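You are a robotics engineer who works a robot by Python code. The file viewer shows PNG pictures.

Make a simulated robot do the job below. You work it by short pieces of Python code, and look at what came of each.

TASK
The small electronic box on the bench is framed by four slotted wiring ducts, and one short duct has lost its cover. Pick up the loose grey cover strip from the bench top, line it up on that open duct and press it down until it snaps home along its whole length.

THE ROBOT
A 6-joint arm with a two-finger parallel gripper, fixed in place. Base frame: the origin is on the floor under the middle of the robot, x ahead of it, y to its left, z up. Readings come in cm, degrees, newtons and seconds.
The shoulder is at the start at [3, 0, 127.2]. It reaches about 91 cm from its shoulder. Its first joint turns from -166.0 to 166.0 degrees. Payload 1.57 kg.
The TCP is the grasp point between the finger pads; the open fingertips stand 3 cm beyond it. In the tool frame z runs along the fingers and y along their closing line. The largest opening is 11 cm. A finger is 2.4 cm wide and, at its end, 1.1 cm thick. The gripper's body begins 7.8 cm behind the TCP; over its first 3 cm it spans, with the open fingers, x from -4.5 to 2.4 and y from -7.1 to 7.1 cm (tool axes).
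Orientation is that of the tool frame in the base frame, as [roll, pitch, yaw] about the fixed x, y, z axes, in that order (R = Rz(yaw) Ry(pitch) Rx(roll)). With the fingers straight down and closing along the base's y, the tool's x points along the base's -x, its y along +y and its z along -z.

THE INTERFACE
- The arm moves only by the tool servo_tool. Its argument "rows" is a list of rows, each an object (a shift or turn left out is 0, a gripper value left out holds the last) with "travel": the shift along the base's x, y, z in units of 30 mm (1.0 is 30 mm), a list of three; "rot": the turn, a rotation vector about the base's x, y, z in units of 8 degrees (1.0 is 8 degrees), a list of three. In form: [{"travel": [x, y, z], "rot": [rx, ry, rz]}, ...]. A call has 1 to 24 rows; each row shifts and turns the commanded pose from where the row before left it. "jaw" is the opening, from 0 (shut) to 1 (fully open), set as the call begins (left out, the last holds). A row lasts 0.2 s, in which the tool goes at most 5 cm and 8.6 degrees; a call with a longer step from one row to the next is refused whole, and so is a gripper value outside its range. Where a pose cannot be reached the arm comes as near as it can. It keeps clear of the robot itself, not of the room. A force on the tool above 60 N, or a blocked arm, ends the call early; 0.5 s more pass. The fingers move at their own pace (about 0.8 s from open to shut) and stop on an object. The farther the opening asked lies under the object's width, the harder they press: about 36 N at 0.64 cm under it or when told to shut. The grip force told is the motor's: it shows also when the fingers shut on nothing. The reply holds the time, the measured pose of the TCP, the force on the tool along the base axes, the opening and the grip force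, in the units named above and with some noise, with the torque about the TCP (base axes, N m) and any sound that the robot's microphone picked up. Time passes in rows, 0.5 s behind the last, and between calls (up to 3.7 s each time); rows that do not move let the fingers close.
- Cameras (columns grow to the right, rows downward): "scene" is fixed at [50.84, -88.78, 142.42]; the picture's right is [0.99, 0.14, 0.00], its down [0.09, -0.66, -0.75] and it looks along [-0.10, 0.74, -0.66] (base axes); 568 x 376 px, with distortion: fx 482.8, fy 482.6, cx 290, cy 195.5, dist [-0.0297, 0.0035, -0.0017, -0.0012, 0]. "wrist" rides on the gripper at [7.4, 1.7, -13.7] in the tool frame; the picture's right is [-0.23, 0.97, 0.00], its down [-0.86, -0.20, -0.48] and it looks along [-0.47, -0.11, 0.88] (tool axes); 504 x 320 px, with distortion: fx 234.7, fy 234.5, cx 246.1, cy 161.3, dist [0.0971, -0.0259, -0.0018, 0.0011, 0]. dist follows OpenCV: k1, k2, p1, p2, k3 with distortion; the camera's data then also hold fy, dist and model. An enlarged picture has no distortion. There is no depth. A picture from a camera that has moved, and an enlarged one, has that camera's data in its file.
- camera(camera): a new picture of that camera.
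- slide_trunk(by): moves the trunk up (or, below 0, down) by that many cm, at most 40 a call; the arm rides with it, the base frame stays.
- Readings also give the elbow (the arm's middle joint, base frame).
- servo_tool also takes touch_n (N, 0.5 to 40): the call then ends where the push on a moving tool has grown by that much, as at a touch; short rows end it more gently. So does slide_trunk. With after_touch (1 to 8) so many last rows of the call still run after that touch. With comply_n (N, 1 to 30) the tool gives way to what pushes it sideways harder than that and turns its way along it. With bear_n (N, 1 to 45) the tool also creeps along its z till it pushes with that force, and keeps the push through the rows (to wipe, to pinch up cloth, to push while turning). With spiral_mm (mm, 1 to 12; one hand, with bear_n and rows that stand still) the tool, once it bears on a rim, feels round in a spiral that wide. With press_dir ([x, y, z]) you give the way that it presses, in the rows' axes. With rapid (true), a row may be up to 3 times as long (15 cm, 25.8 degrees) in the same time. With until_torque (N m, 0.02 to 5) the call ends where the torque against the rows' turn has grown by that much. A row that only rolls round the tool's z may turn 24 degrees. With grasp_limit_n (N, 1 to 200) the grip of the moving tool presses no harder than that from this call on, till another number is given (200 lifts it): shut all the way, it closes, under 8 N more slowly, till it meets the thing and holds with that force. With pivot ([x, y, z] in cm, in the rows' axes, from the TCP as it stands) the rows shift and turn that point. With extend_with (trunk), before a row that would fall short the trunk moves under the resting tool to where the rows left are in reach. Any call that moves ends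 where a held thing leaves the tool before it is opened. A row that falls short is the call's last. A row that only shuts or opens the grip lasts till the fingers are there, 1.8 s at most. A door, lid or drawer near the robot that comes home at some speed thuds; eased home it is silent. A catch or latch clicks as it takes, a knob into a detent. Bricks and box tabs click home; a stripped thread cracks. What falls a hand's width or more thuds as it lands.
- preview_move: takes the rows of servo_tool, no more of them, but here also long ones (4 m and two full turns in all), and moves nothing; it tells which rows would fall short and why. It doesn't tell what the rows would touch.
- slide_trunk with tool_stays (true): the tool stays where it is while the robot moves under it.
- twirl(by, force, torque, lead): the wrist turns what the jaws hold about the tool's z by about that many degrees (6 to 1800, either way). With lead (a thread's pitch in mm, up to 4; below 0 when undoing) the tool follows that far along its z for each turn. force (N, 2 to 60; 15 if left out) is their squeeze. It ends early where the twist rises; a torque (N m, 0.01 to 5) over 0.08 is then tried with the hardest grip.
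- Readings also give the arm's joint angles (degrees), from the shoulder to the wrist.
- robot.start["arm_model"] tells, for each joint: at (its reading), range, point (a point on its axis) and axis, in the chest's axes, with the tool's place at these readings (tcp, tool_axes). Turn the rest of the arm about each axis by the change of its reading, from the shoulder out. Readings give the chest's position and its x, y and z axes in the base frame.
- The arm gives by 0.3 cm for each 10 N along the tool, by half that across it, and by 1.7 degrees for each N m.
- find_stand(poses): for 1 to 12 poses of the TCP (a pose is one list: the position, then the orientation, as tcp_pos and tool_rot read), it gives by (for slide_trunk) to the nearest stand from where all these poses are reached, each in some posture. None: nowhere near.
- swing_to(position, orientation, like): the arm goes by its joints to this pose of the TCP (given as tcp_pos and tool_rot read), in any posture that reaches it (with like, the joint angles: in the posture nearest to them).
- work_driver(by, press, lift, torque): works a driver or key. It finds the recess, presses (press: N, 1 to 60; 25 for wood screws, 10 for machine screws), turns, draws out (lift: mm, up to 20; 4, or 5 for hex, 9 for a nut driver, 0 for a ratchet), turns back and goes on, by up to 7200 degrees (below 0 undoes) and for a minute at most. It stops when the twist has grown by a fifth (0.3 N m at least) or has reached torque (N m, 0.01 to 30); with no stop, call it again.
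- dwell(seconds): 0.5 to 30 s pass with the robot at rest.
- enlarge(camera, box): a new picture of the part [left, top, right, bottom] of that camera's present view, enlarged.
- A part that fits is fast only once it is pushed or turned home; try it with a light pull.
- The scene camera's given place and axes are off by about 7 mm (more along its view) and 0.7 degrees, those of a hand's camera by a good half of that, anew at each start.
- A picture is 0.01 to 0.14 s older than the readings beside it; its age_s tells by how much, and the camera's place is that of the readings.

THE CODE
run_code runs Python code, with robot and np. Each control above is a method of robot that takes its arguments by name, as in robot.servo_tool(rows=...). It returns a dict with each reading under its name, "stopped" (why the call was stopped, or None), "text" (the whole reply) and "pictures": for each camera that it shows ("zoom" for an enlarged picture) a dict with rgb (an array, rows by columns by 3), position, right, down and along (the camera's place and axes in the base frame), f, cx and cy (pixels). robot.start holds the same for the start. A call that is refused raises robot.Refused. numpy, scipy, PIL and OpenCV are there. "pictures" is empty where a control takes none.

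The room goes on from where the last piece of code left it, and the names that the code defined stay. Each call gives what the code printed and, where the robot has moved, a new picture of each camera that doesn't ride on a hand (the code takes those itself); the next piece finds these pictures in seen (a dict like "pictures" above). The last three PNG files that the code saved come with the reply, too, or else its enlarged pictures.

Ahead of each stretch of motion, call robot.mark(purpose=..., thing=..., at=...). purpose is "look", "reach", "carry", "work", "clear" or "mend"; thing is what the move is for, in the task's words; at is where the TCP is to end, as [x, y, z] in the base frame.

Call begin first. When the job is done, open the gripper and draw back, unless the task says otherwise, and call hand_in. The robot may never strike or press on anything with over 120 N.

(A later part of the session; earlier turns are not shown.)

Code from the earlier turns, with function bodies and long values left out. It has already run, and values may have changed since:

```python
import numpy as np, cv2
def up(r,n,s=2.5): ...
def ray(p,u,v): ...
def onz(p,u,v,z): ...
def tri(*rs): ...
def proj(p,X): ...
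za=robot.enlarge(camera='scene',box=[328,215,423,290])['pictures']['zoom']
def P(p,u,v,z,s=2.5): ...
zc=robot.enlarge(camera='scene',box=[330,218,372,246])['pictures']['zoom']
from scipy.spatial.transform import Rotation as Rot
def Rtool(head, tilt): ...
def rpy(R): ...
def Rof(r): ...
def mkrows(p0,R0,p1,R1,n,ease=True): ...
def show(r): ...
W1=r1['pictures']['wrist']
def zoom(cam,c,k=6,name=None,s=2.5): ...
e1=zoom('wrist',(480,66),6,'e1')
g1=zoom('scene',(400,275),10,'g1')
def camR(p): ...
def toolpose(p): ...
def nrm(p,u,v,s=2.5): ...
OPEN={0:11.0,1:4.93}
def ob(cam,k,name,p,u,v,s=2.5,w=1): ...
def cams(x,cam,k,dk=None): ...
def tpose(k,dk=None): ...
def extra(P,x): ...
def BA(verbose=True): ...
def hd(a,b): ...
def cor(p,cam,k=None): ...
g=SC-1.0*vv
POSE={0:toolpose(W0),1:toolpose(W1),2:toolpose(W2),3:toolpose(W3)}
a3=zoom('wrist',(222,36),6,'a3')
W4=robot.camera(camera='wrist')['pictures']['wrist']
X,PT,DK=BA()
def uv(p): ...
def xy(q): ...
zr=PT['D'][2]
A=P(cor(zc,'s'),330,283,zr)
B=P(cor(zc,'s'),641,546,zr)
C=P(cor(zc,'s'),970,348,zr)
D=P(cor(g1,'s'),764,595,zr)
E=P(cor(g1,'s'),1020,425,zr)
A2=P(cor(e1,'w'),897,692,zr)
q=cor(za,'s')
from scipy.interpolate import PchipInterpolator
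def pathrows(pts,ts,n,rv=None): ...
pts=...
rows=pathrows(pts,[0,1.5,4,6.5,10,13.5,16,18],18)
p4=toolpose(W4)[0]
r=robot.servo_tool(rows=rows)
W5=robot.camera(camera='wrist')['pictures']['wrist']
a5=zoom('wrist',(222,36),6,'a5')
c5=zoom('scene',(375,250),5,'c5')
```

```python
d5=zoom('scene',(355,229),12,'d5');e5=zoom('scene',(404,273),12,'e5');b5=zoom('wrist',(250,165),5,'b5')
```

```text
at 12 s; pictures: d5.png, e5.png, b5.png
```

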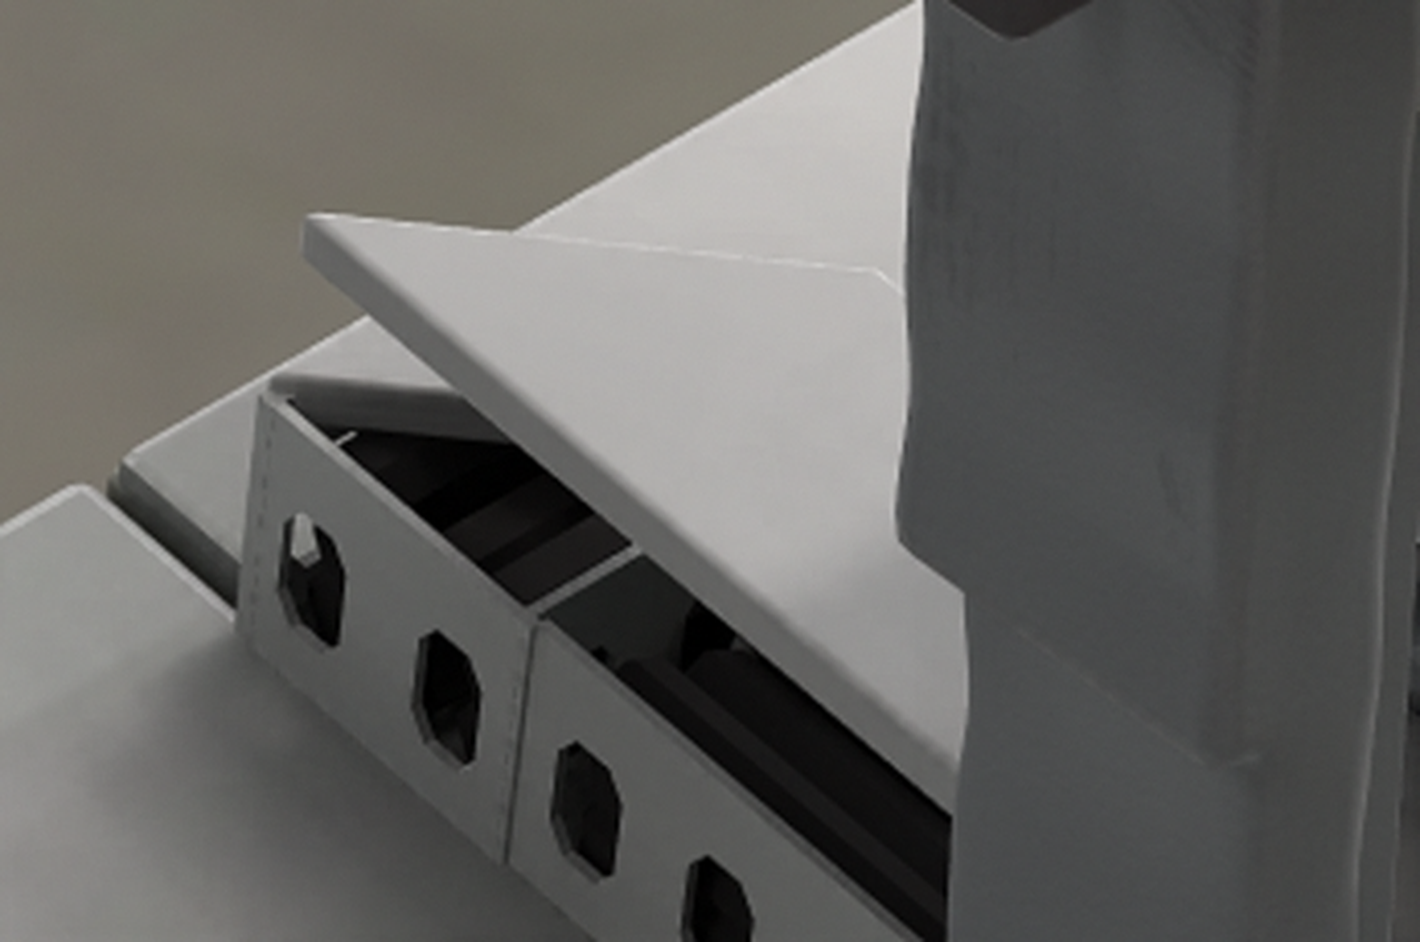

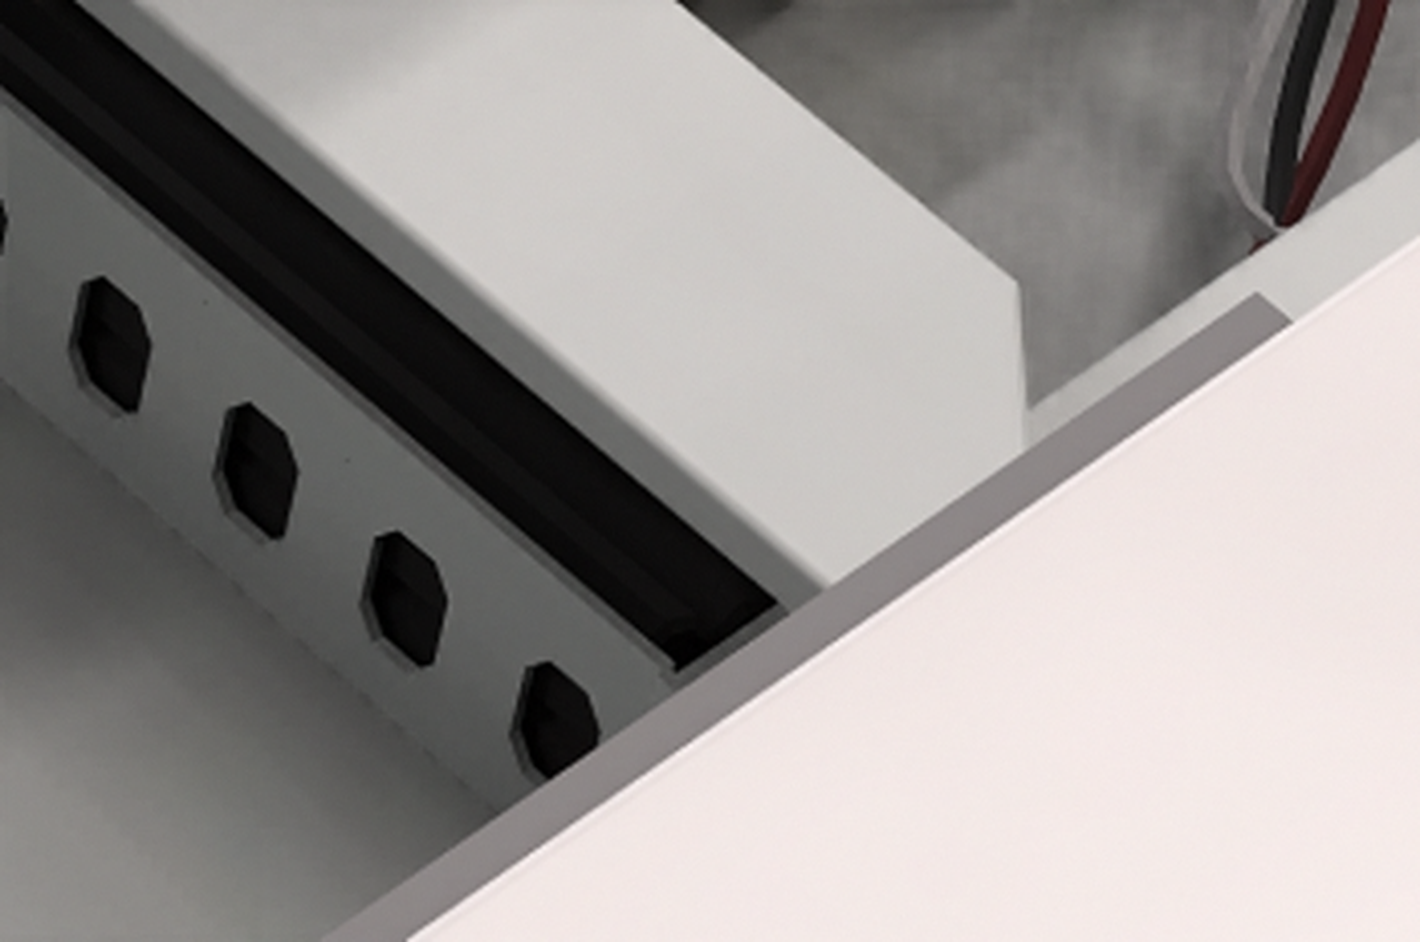

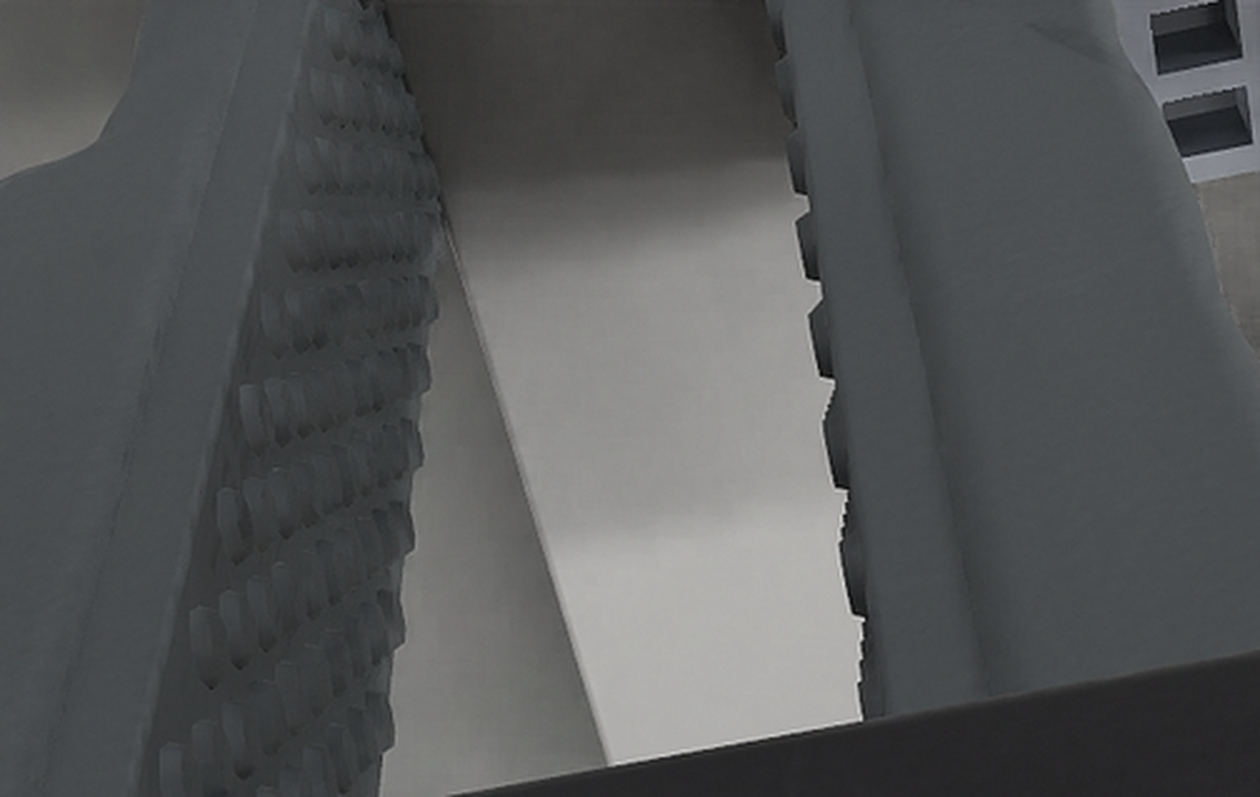

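```python
POSE[5]=toolpose(W5);OPEN[5]=2.28
ob('w',5,'m1',a5,235,143);ob('w',5,'m2',a5,991,647)
ob('s',5,'m1',d5,304,215);ob('s',5,'m2',d5,877,269)
ob('w',5,'A',a5,265,68);ob('s',5,'A',zc,330,283);ob('s',5,'A',d5,259,396)
ob('w',5,'K1',a5,277,69);ob('s',5,'K1',zc,343,263)
ob('w',5,'K2',a5,979,543);ob('s',5,'K2',zc,990,324)
ob('s',5,('F',-1,1),c5,876,406,w=.7)
X,PT,DK=BA()
for n in ('m1','m2','A','K1','K2','D','s1','s2','s3','s4'): print(n,uv(PT[n]))
print(DK)
zm=(PT['m1'][2]+PT['m2'][2])/2;zr=PT['A'][2]
print('m3',uv(P(cor(e5,'s'),1019,283,zm)),'outer edge',uv(P(cor(e5,'s'),828,589,zm)),uv(P(cor(e5,'s'),176,2,zm)))
print('D',uv(P(cor(g1,'s'),764,595,zr)),'E',uv(P(cor(g1,'s'),1020,425,zr)),'B',uv(P(cor(zc,'s'),641,546,zr)),'C',uv(P(cor(zc,'s'),970,348,zr)),'K3',uv(P(cor(g1,'s'),1025,403,PT['K2'][2])))
# strip corners by rigid carry
tp3,tR3=tpose(3,DK);tp5,tR5=tpose(5,DK)
for n in ('s1','s2','s3','s4'): print(n,uv(tp5+tR5@tR3.T@(PT[n]-tp3)))
```

```text
cost 15.699474959813681 scene [ 0.099 -0.013  0.303 -0.251  0.002 -0.198] wrist [-0.663 -0.113 -0.026 -0.17  -0.119 -0.319] fing [-0.016  0.087 -0.007]
A [ 51.527 -28.496  81.97 ] [0.023 0.024 0.067]
D [ 61.995 -39.074  82.079] [0.041 0.049 0.085]
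K1 [ 51.583 -28.457  82.098] [0.023 0.024 0.074]
K2 [ 54.941 -28.454  82.121] [0.024 0.024 0.074]
h1 [ 61.612 -38.633  80.967] [0.068 0.054 0.106]
h2 [ 60.816 -37.843  80.972] [0.042 0.051 0.088]
m1 [ 51.696 -28.568  83.567] [0.022 0.024 0.072]
m2 [ 55.041 -28.568  83.591] [0.023 0.024 0.072]
s1 [ 34.198 -49.997  80.391] [0.018 0.016 0.062]
s2 [ 37.542 -50.     80.391] [0.017 0.016 0.062]
s3 [ 46.247 -58.711  80.391] [0.033 0.033 0.063]
s4 [ 46.232 -62.033  80.391] [0.04  0.044 0.063]
m1 [16.354 56.756 83.567]
m2 [18.719 59.121 83.591]
A [16.286 56.585 81.97 ]
K1 [16.353 56.597 82.098]
K2 [18.729 58.969 82.121]
D [16.208 71.466 82.079]
s1 [-11.171  59.535  80.391]
s2 [-8.809 61.902 80.391]
s3 [-8.813 74.217 80.391]
s4 [-11.173  76.555  80.391]
{0: array([ 0.011, -0.006, -0.003, -0.013, -0.007, -0.   ]), 1: array([-0.001,  0.011,  0.003,  0.017,  0.007,  0.013]), 2: array([-0.001, -0.036,  0.007, -0.013, -0.002,  0.006]), 3: array([-0.007,  0.026, -0.013,  0.002, -0.001, -0.02 ]), 5: array([-0.002,  0.005,  0.006,  0.001, -0.   ,  0.004])}
m3 [18.668 71.473 83.579] outer edge [16.284 72.284 83.579] [16.47  67.329 83.579]
D [16.28 71.42 81.97] E [18.635 71.461 81.97 ] B [16.304 58.963 81.97 ] C [18.633 58.939 81.97 ] K3 [18.685 71.425 82.121]
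s1 [16.348 56.749 83.55 ]
s2 [18.707 59.119 83.549]
s3 [18.684 71.434 83.544]
s4 [16.32  73.769 83.544]
at 12 s; pictures: none, as the robot has not moved
```

```python
p5,R5=toolpose(W5)
d=xy([-0.06,-0.09,-0.95]);Rn=Rot.from_euler('z',0.15,degrees=True).as_matrix()@R5
robot.mark(purpose='carry',thing='loose grey cover strip',at=[float(a) for a in p5+xy([-0.06,-0.09,-1.3])])
r=robot.servo_tool(rows=mkrows(p5,R5,p5+d,Rn,5),touch_n=3);show(r)
W6=robot.camera(camera='wrist')['pictures']['wrist']
print(uv(toolpose(W6)[0])-uv(p5),toolpose(W6)[0],rpy(toolpose(W6)[1]))
a6=zoom('wrist',(222,36),6,'a6');d6=zoom('scene',(355,233),12,'d6');e6=zoom('scene',(404,273),12,'e6')
```

```text
t: 13.3
tcp_pos: [57.77, -33.11, 85.34]
tool_rot: [179.9, 5.9, 135.2]
wrist_force: [-0.3, 0.2, 0.4]
torque: [0.01, -0.02, -0.02]
grip_width: 2.28
gripper_force: 22.3
joint angles: [30.7, 69.4, 0.0, 55.6, -17.3, 57.5, -0.1]
elbow: [31.69, -16.75, 124.99]
joints allow a turn about the tool's z of: [170.0, -170.0]
trunk travel left (down, up): [-15.5, 43.5]
chest position: [0.03, -0.03, 116.21]
chest axes: [[1.0, 0.0, -0.0001], [0.0, 1.0, 0.0001], [0.0001, -0.0001, 1.0]]
[-0.163 -0.059 -0.797] [ 57.628 -33.105  85.565] [179.984   5.963 135.355]
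at 13 s; pictures: scene, a6.png, d6.png, e6.png
```

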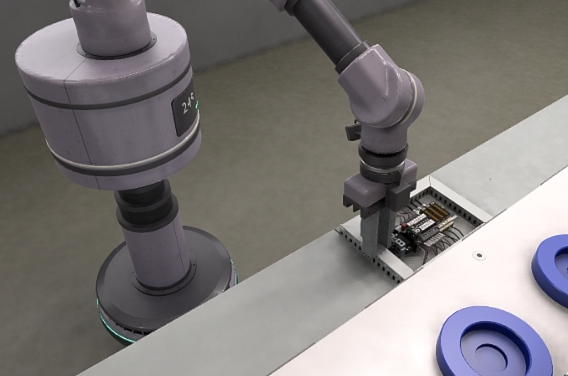

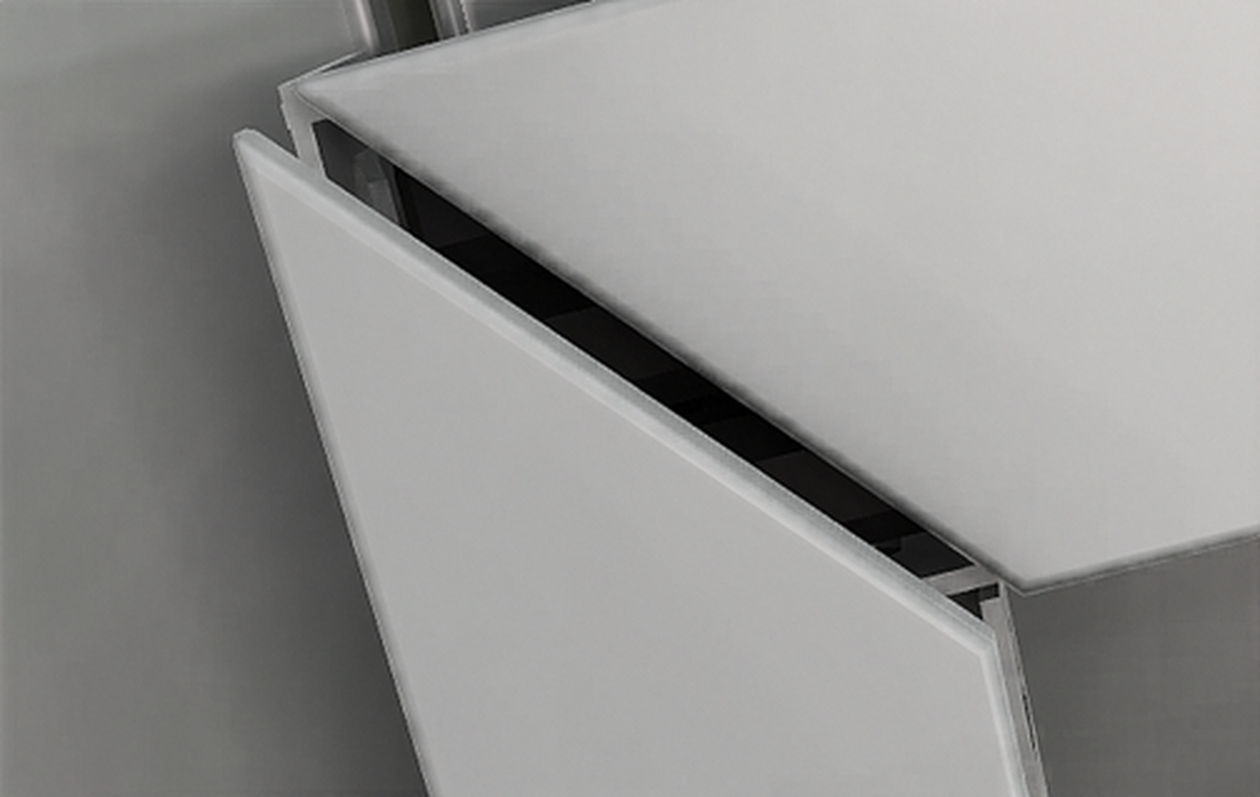

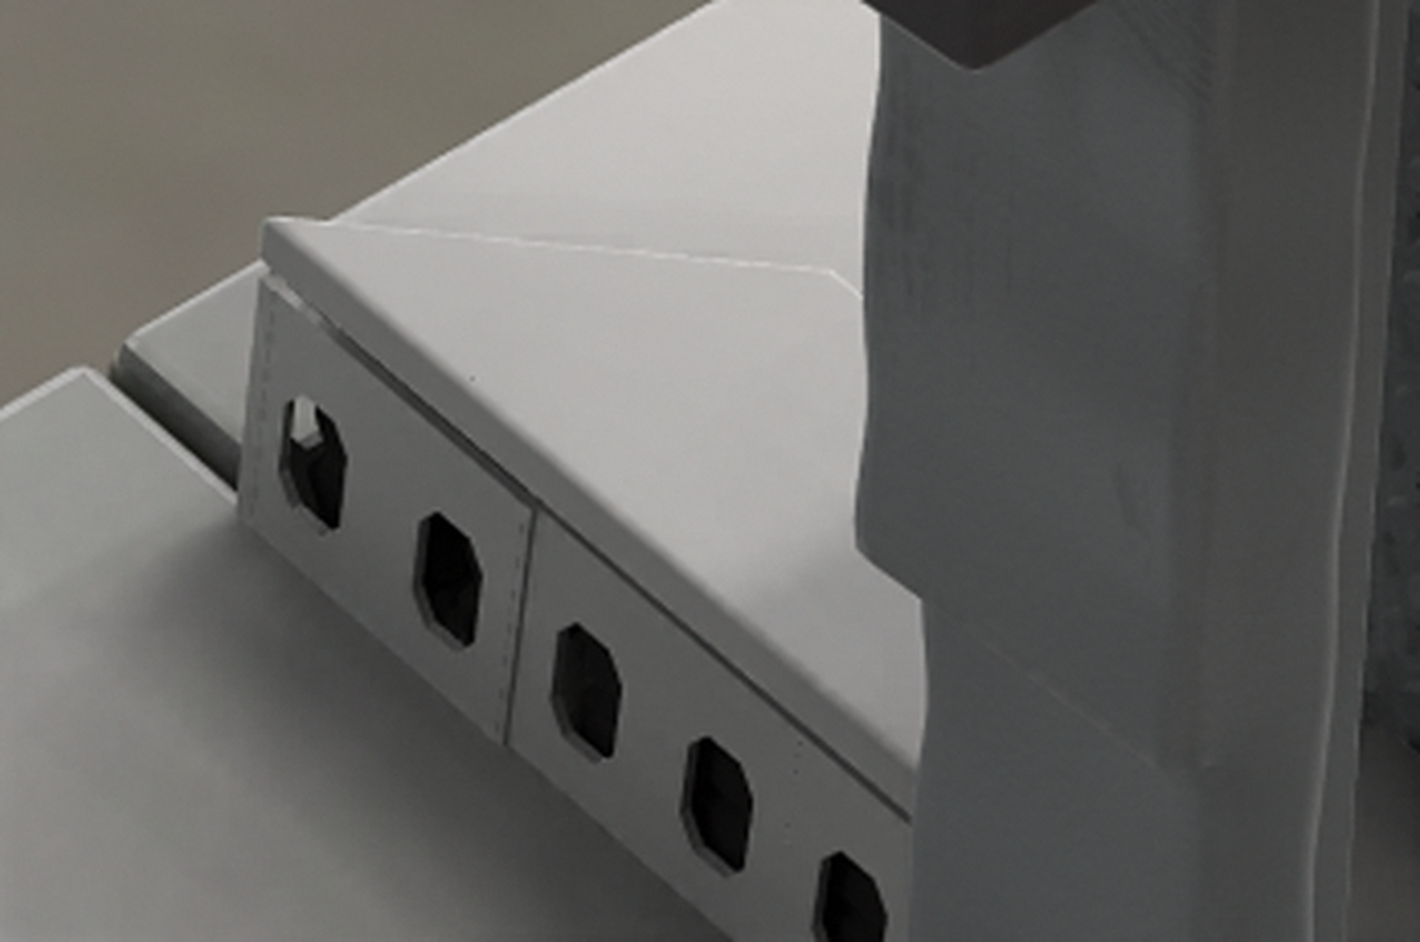

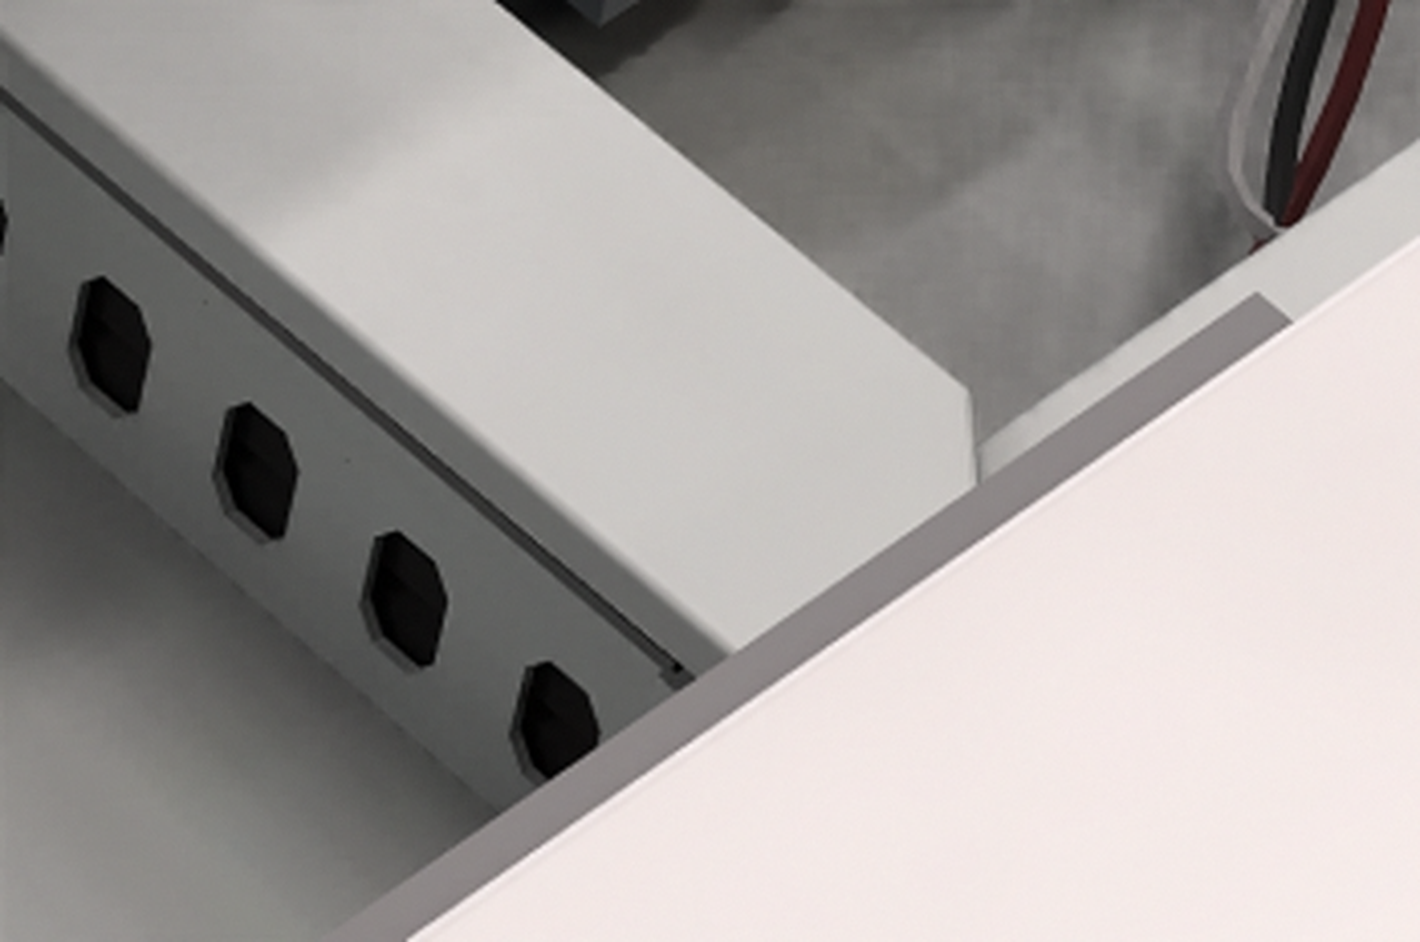

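```python
POSE[6]=toolpose(W6);OPEN[6]=2.28
ob('w',6,'n1',a6,235,143);ob('w',6,'n2',a6,991,647)
ob('s',6,'n1',d6,264,218);ob('s',6,'n2',d6,831,269)
ob('w',6,'A',a6,279,89);ob('w',6,'K1',a6,295,91);ob('w',6,'K2',a6,1027,595)
X,PT,DK=BA(False)
for n in ('m1','m2','n1','n2','A','K1','K2'): print(n,uv(PT[n]))
print(DK[6])
zm=(PT['n1'][2]+PT['n2'][2])/2;zr=PT['A'][2]
print('n3',uv(P(cor(e6,'s'),968,390,zm)),'outer edge',uv(P(cor(e6,'s'),732,655,zm)),uv(P(cor(e6,'s'),0,31,zm)))
print('D',uv(P(cor(g1,'s'),764,595,zr)),'E',uv(P(cor(g1,'s'),1020,425,zr)),'B',uv(P(cor(zc,'s'),641,546,zr)),'C',uv(P(cor(zc,'s'),970,348,zr)))
tp3,tR3=tpose(3,DK);tp6,tR6=tpose(6,DK)
for n in ('s1','s2','s3','s4'): print(n,uv(tp6+tR6@tR3.T@(PT[n]-tp3)))
```

```text
m1 [16.327 56.771 83.591]
m2 [18.69  59.133 83.613]
n1 [16.127 56.708 82.673]
n2 [18.528 59.06  82.684]
A [16.249 56.598 82.002]
K1 [16.321 56.612 82.126]
K2 [18.703 58.988 82.15 ]
[ 0.013  0.029 -0.011  0.003 -0.007 -0.015]
n3 [18.564 71.397 82.678] outer edge [16.191 71.873 82.678] [16.186 66.406 82.678]
D [16.249 71.43  82.002] E [18.602 71.472 82.002] B [16.273 58.982 82.002] C [18.6   58.957 82.002]
s1 [16.134 56.698 82.739]
s2 [18.518 59.041 82.741]
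s3 [18.632 71.351 82.73 ]
s4 [16.296 73.712 82.725]
at 13 s; pictures: none, as the robot has not moved
```

```python
p6,R6=toolpose(W6)
Rn=Rot.from_euler('z',-0.12,degrees=True).as_matrix()@R6
rows=mkrows(p6,R6,p6+xy([0.07,0,-0.12]),Rn,2)+[{'travel':[0,0,-0.08/3]}]*9
robot.mark(purpose='carry',thing='loose grey cover strip',at=[float(a) for a in p6+xy([0.07,0,-0.45])])
r=robot.servo_tool(rows=rows,touch_n=4);show(r)
W7=robot.camera(camera='wrist')['pictures']['wrist']
print(uv(toolpose(W7)[0])-uv(p6),toolpose(W7)[0],rpy(toolpose(W7)[1]))
a7=zoom('wrist',(222,36),6,'a7');d7=zoom('scene',(355,233),12,'d7');e7=zoom('scene',(404,273),12,'e7')
```

```text
t: 16.0
tcp_pos: [57.62, -32.99, 84.92]
tool_rot: [179.9, 5.9, 135.3]
wrist_force: [2.2, 1.0, -0.8]
torque: [0.0, -0.07, 0.0]
grip_width: 2.28
gripper_force: 21.8
joint angles: [30.6, 70.0, 0.0, 55.5, -17.1, 57.0, 0.1]
elbow: [31.83, -17.05, 124.54]
joints allow a turn about the tool's z of: [170.0, -170.0]
trunk travel left (down, up): [-15.5, 43.5]
chest position: [0.05, -0.02, 116.21]
chest axes: [[1.0, 0.0, -0.0003], [0.0, 1.0, 0.0], [0.0003, 0.0, 1.0]]
heard: snap
stopped in row 11: the force on the tool changed by as much as was asked; the commanded pose now lies on the row's line, as far along as the tool got
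[ 0.101 -0.105 -0.733] [ 57.626 -32.959  84.833] [-179.993    5.94   135.314]
at 16 s; pictures: scene, a7.png, d7.png, e7.png
```

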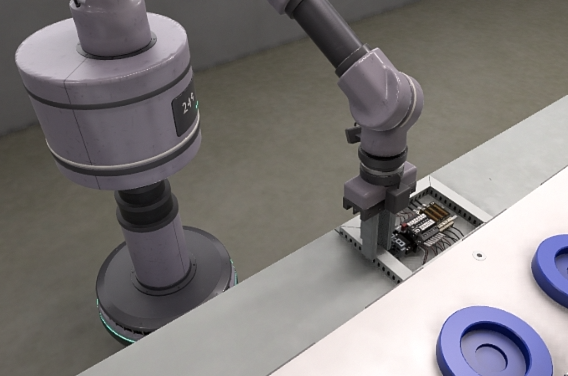

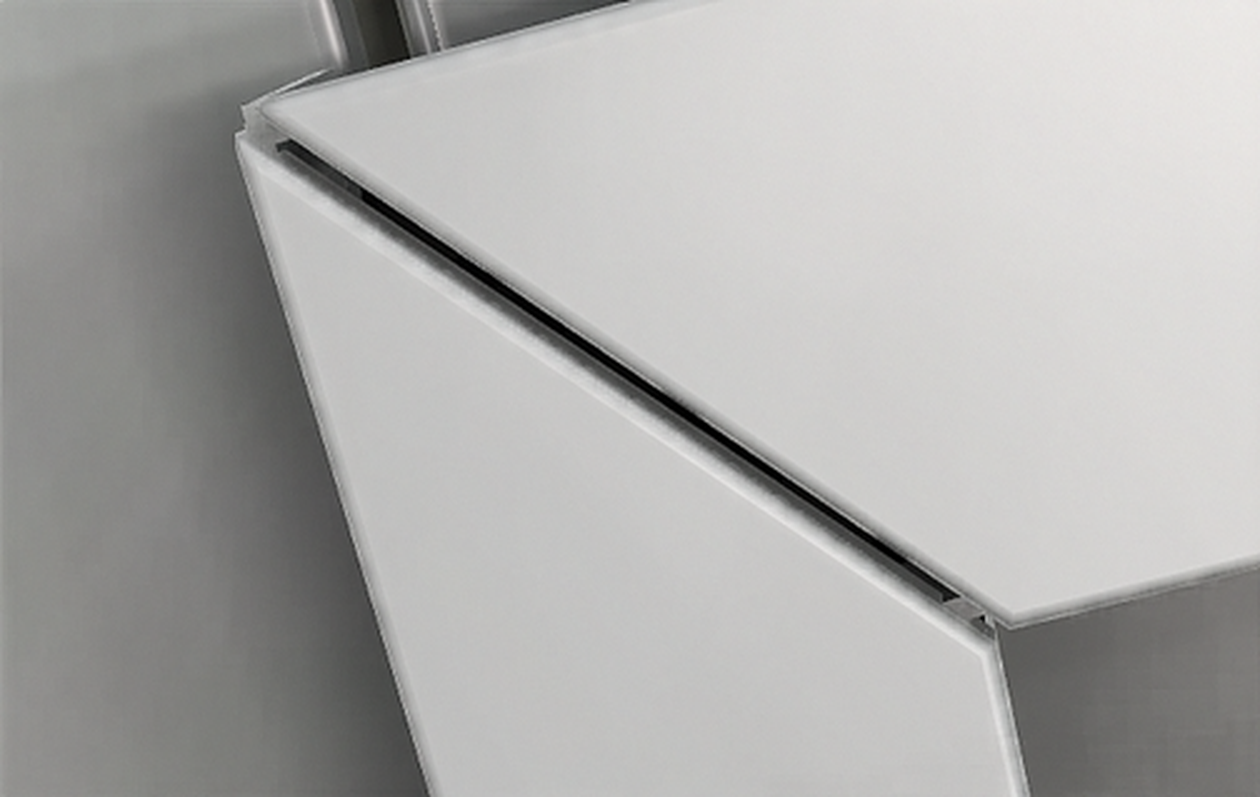

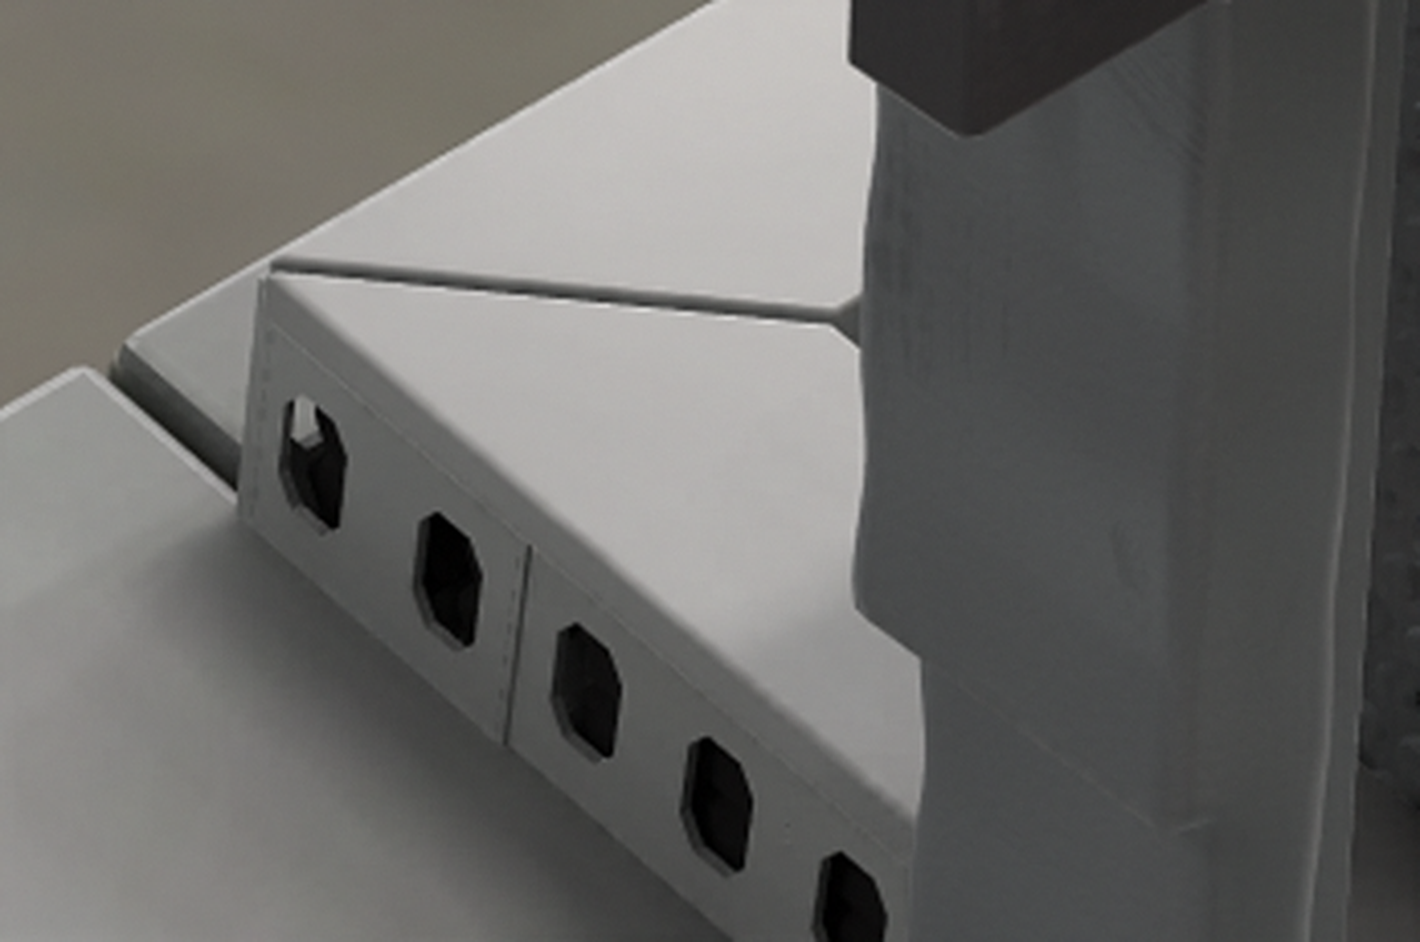

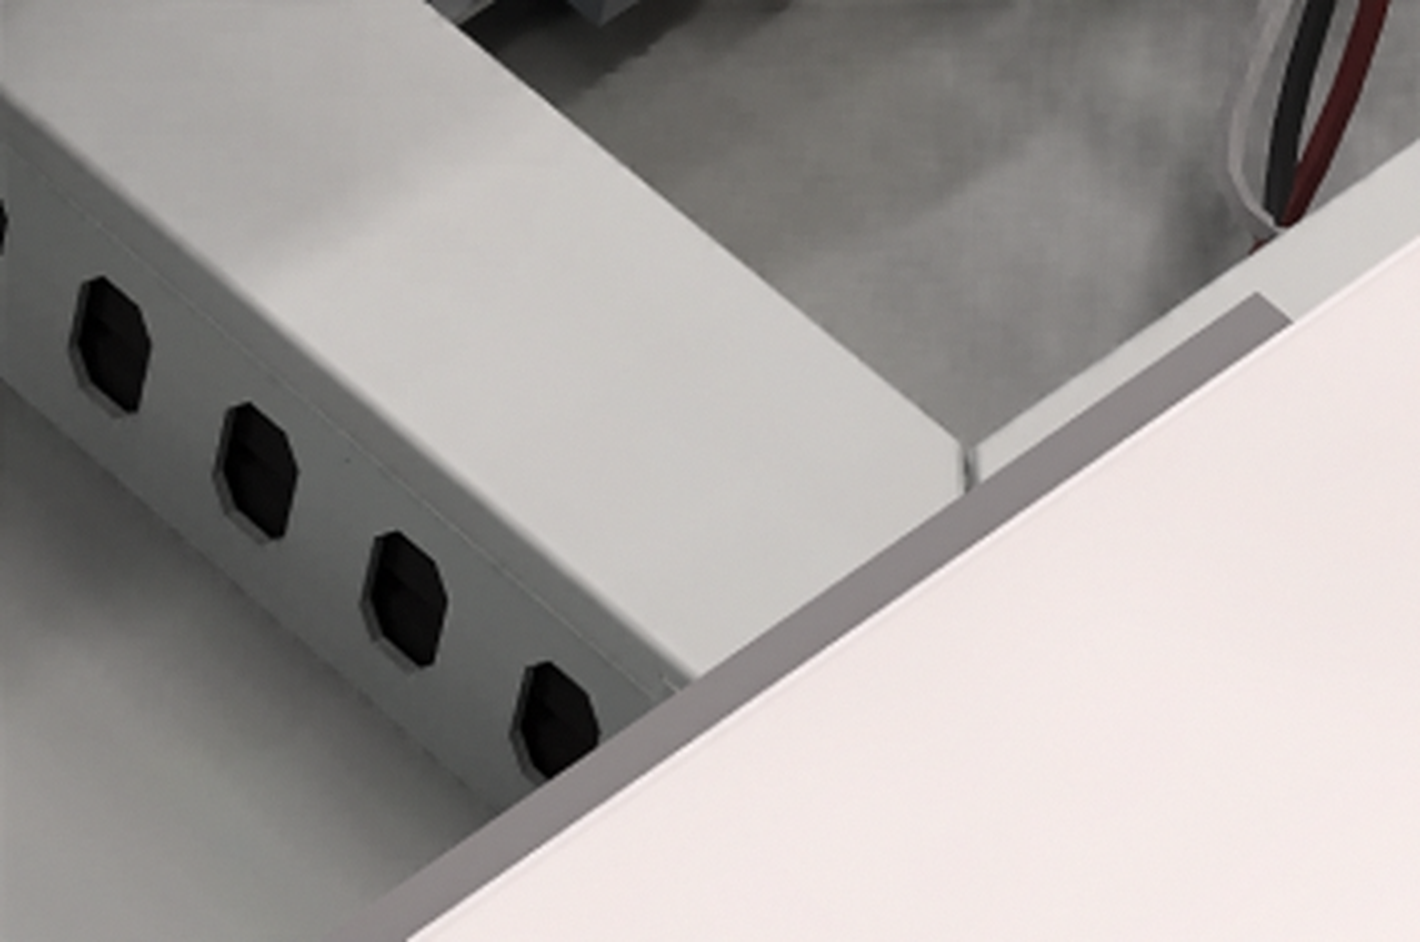

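```python
def meas(a,d,wp,sp): return uv(tri(ray(cor(a,'w'),*((np.array(wp)+.5)/2.5-.5)),ray(cor(d,'s'),*((np.array(sp)+.5)/2.5-.5)))[0])
print('cover',meas(a7,d7,(236,143),(268,274)),meas(a7,d7,(991,647),(831,324)))
print('neighbour',meas(a7,d7,(258,108),(271,262)),meas(a7,d7,(1012,628),(839,312)))
p7,R7=toolpose(W7)
robot.mark(purpose='work',thing='grey cover strip: press it home on the open duct',at=[float(a) for a in p7])
r=robot.servo_tool(rows=[{'travel':[0,0,-0.12/3]}]*4+[{},{}]);show(r)
W8=robot.camera(camera='wrist')['pictures']['wrist']
print(uv(toolpose(W8)[0])-uv(p7),rpy(toolpose(W8)[1]))
a8=zoom('wrist',(222,36),6,'a8');c8=zoom('scene',(375,252),5,'c8')
```

```text
cover [16.244 56.632 82.069] [18.629 58.968 82.076]
neighbour [16.354 56.542 82.03 ] [18.731 58.921 82.077]
t: 17.2
tcp_pos: [57.62, -32.98, 84.92]
tool_rot: [179.9, 6.0, 135.3]
wrist_force: [4.8, 0.4, 7.4]
mean force: [3.21, 0.76, 8.58]
torque: [0.11, 0.1, 0.04]
grip_width: 2.28
gripper_force: 22.3
joint angles: [30.6, 70.1, 0.0, 55.4, -17.1, 56.9, 0.1]
elbow: [32.06, -17.35, 124.37]
joints allow a turn about the tool's z of: [170.0, -170.0]
trunk travel left (down, up): [-15.5, 43.5]
chest position: [-0.02, 0.02, 116.22]
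chest axes: [[1.0, 0.0, 0.0003], [0.0, 1.0, -0.0004], [-0.0003, 0.0004, 1.0]]
[ 0.001 -0.002 -0.002] [-179.995    6.059  135.319]
at 17 s; pictures: scene, a8.png, c8.png
```

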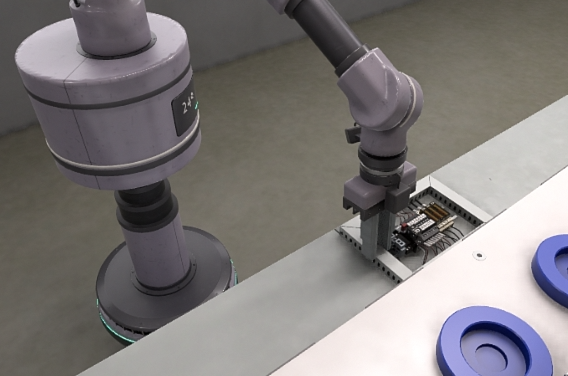

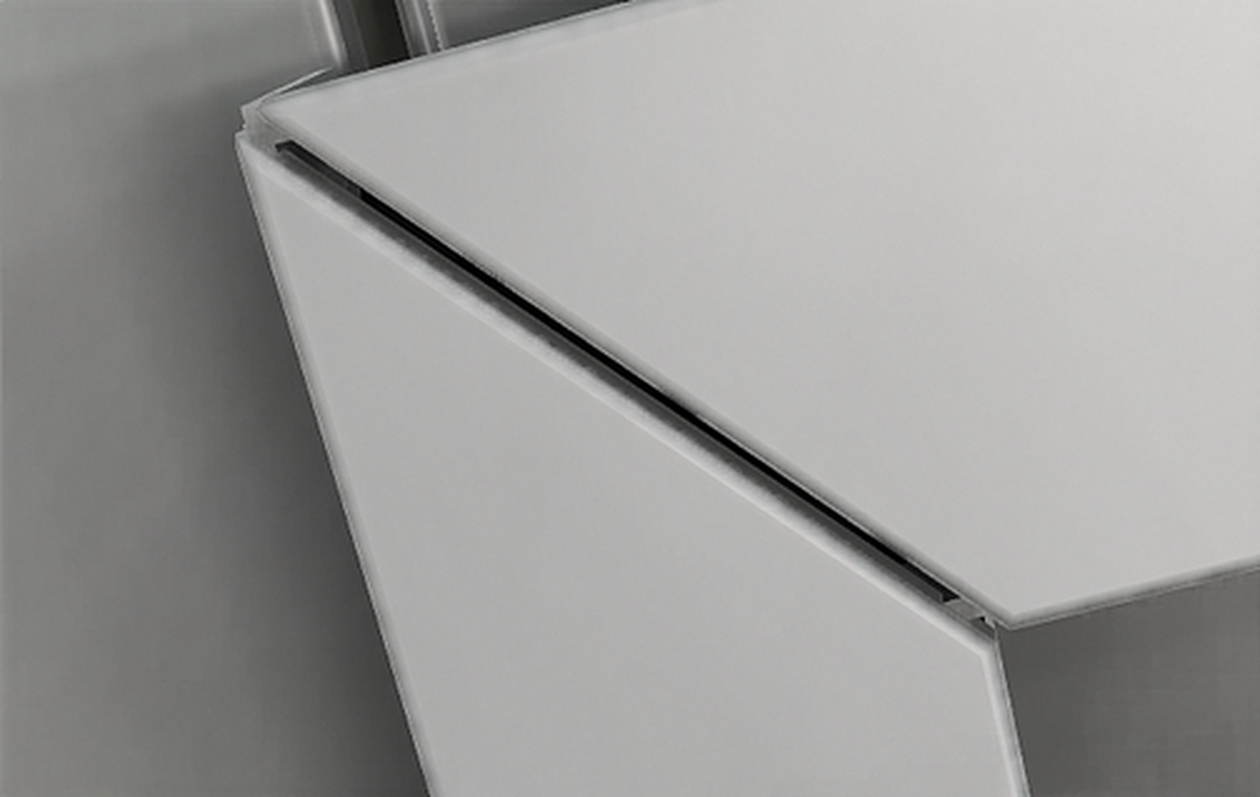

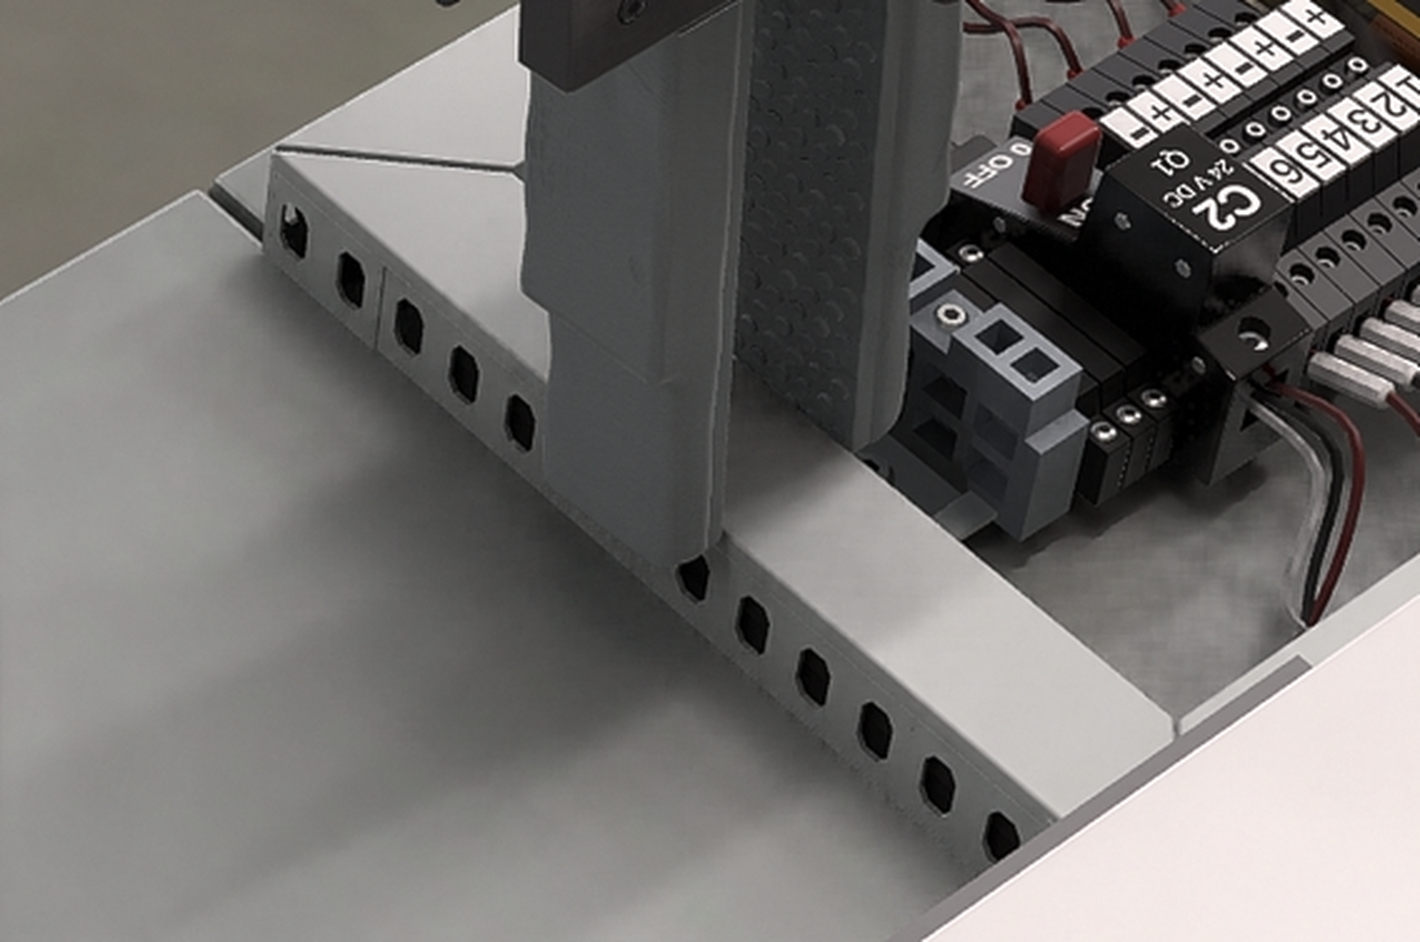

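```python
robot.mark(purpose='work',thing='grey cover strip: check it with a light pull',at=[float(a) for a in p7])
r=robot.servo_tool(rows=[{'travel':[0,0,0.165/3]}]*4+[{},{},{}]);show(r)
W9=robot.camera(camera='wrist')['pictures']['wrist']
print(uv(toolpose(W9)[0])-uv(p7),rpy(toolpose(W9)[1]))
a9=zoom('wrist',(222,36),6,'a9');c9=zoom('scene',(375,252),5,'c9')
```

```text
t: 18.7
tcp_pos: [57.63, -32.99, 84.92]
tool_rot: [179.9, 5.9, 135.3]
wrist_force: [-1.8, 0.6, -5.1]
mean force: [-0.16, 0.57, -5.02]
torque: [-0.01, 0.01, 0.02]
grip_width: 2.28
gripper_force: 21.8
joint angles: [30.6, 70.0, 0.0, 55.4, -17.2, 57.1, 0.1]
elbow: [31.83, -17.14, 124.27]
joints allow a turn about the tool's z of: [170.0, -170.0]
trunk travel left (down, up): [-15.5, 43.5]
chest position: [0.05, -0.04, 116.21]
chest axes: [[1.0, 0.0, -0.0003], [0.0, 1.0, 0.0002], [0.0003, -0.0002, 1.0]]
[0.009 0.009 0.003] [-179.946    5.885  135.311]
at 19 s; pictures: scene, a9.png, c9.png
```

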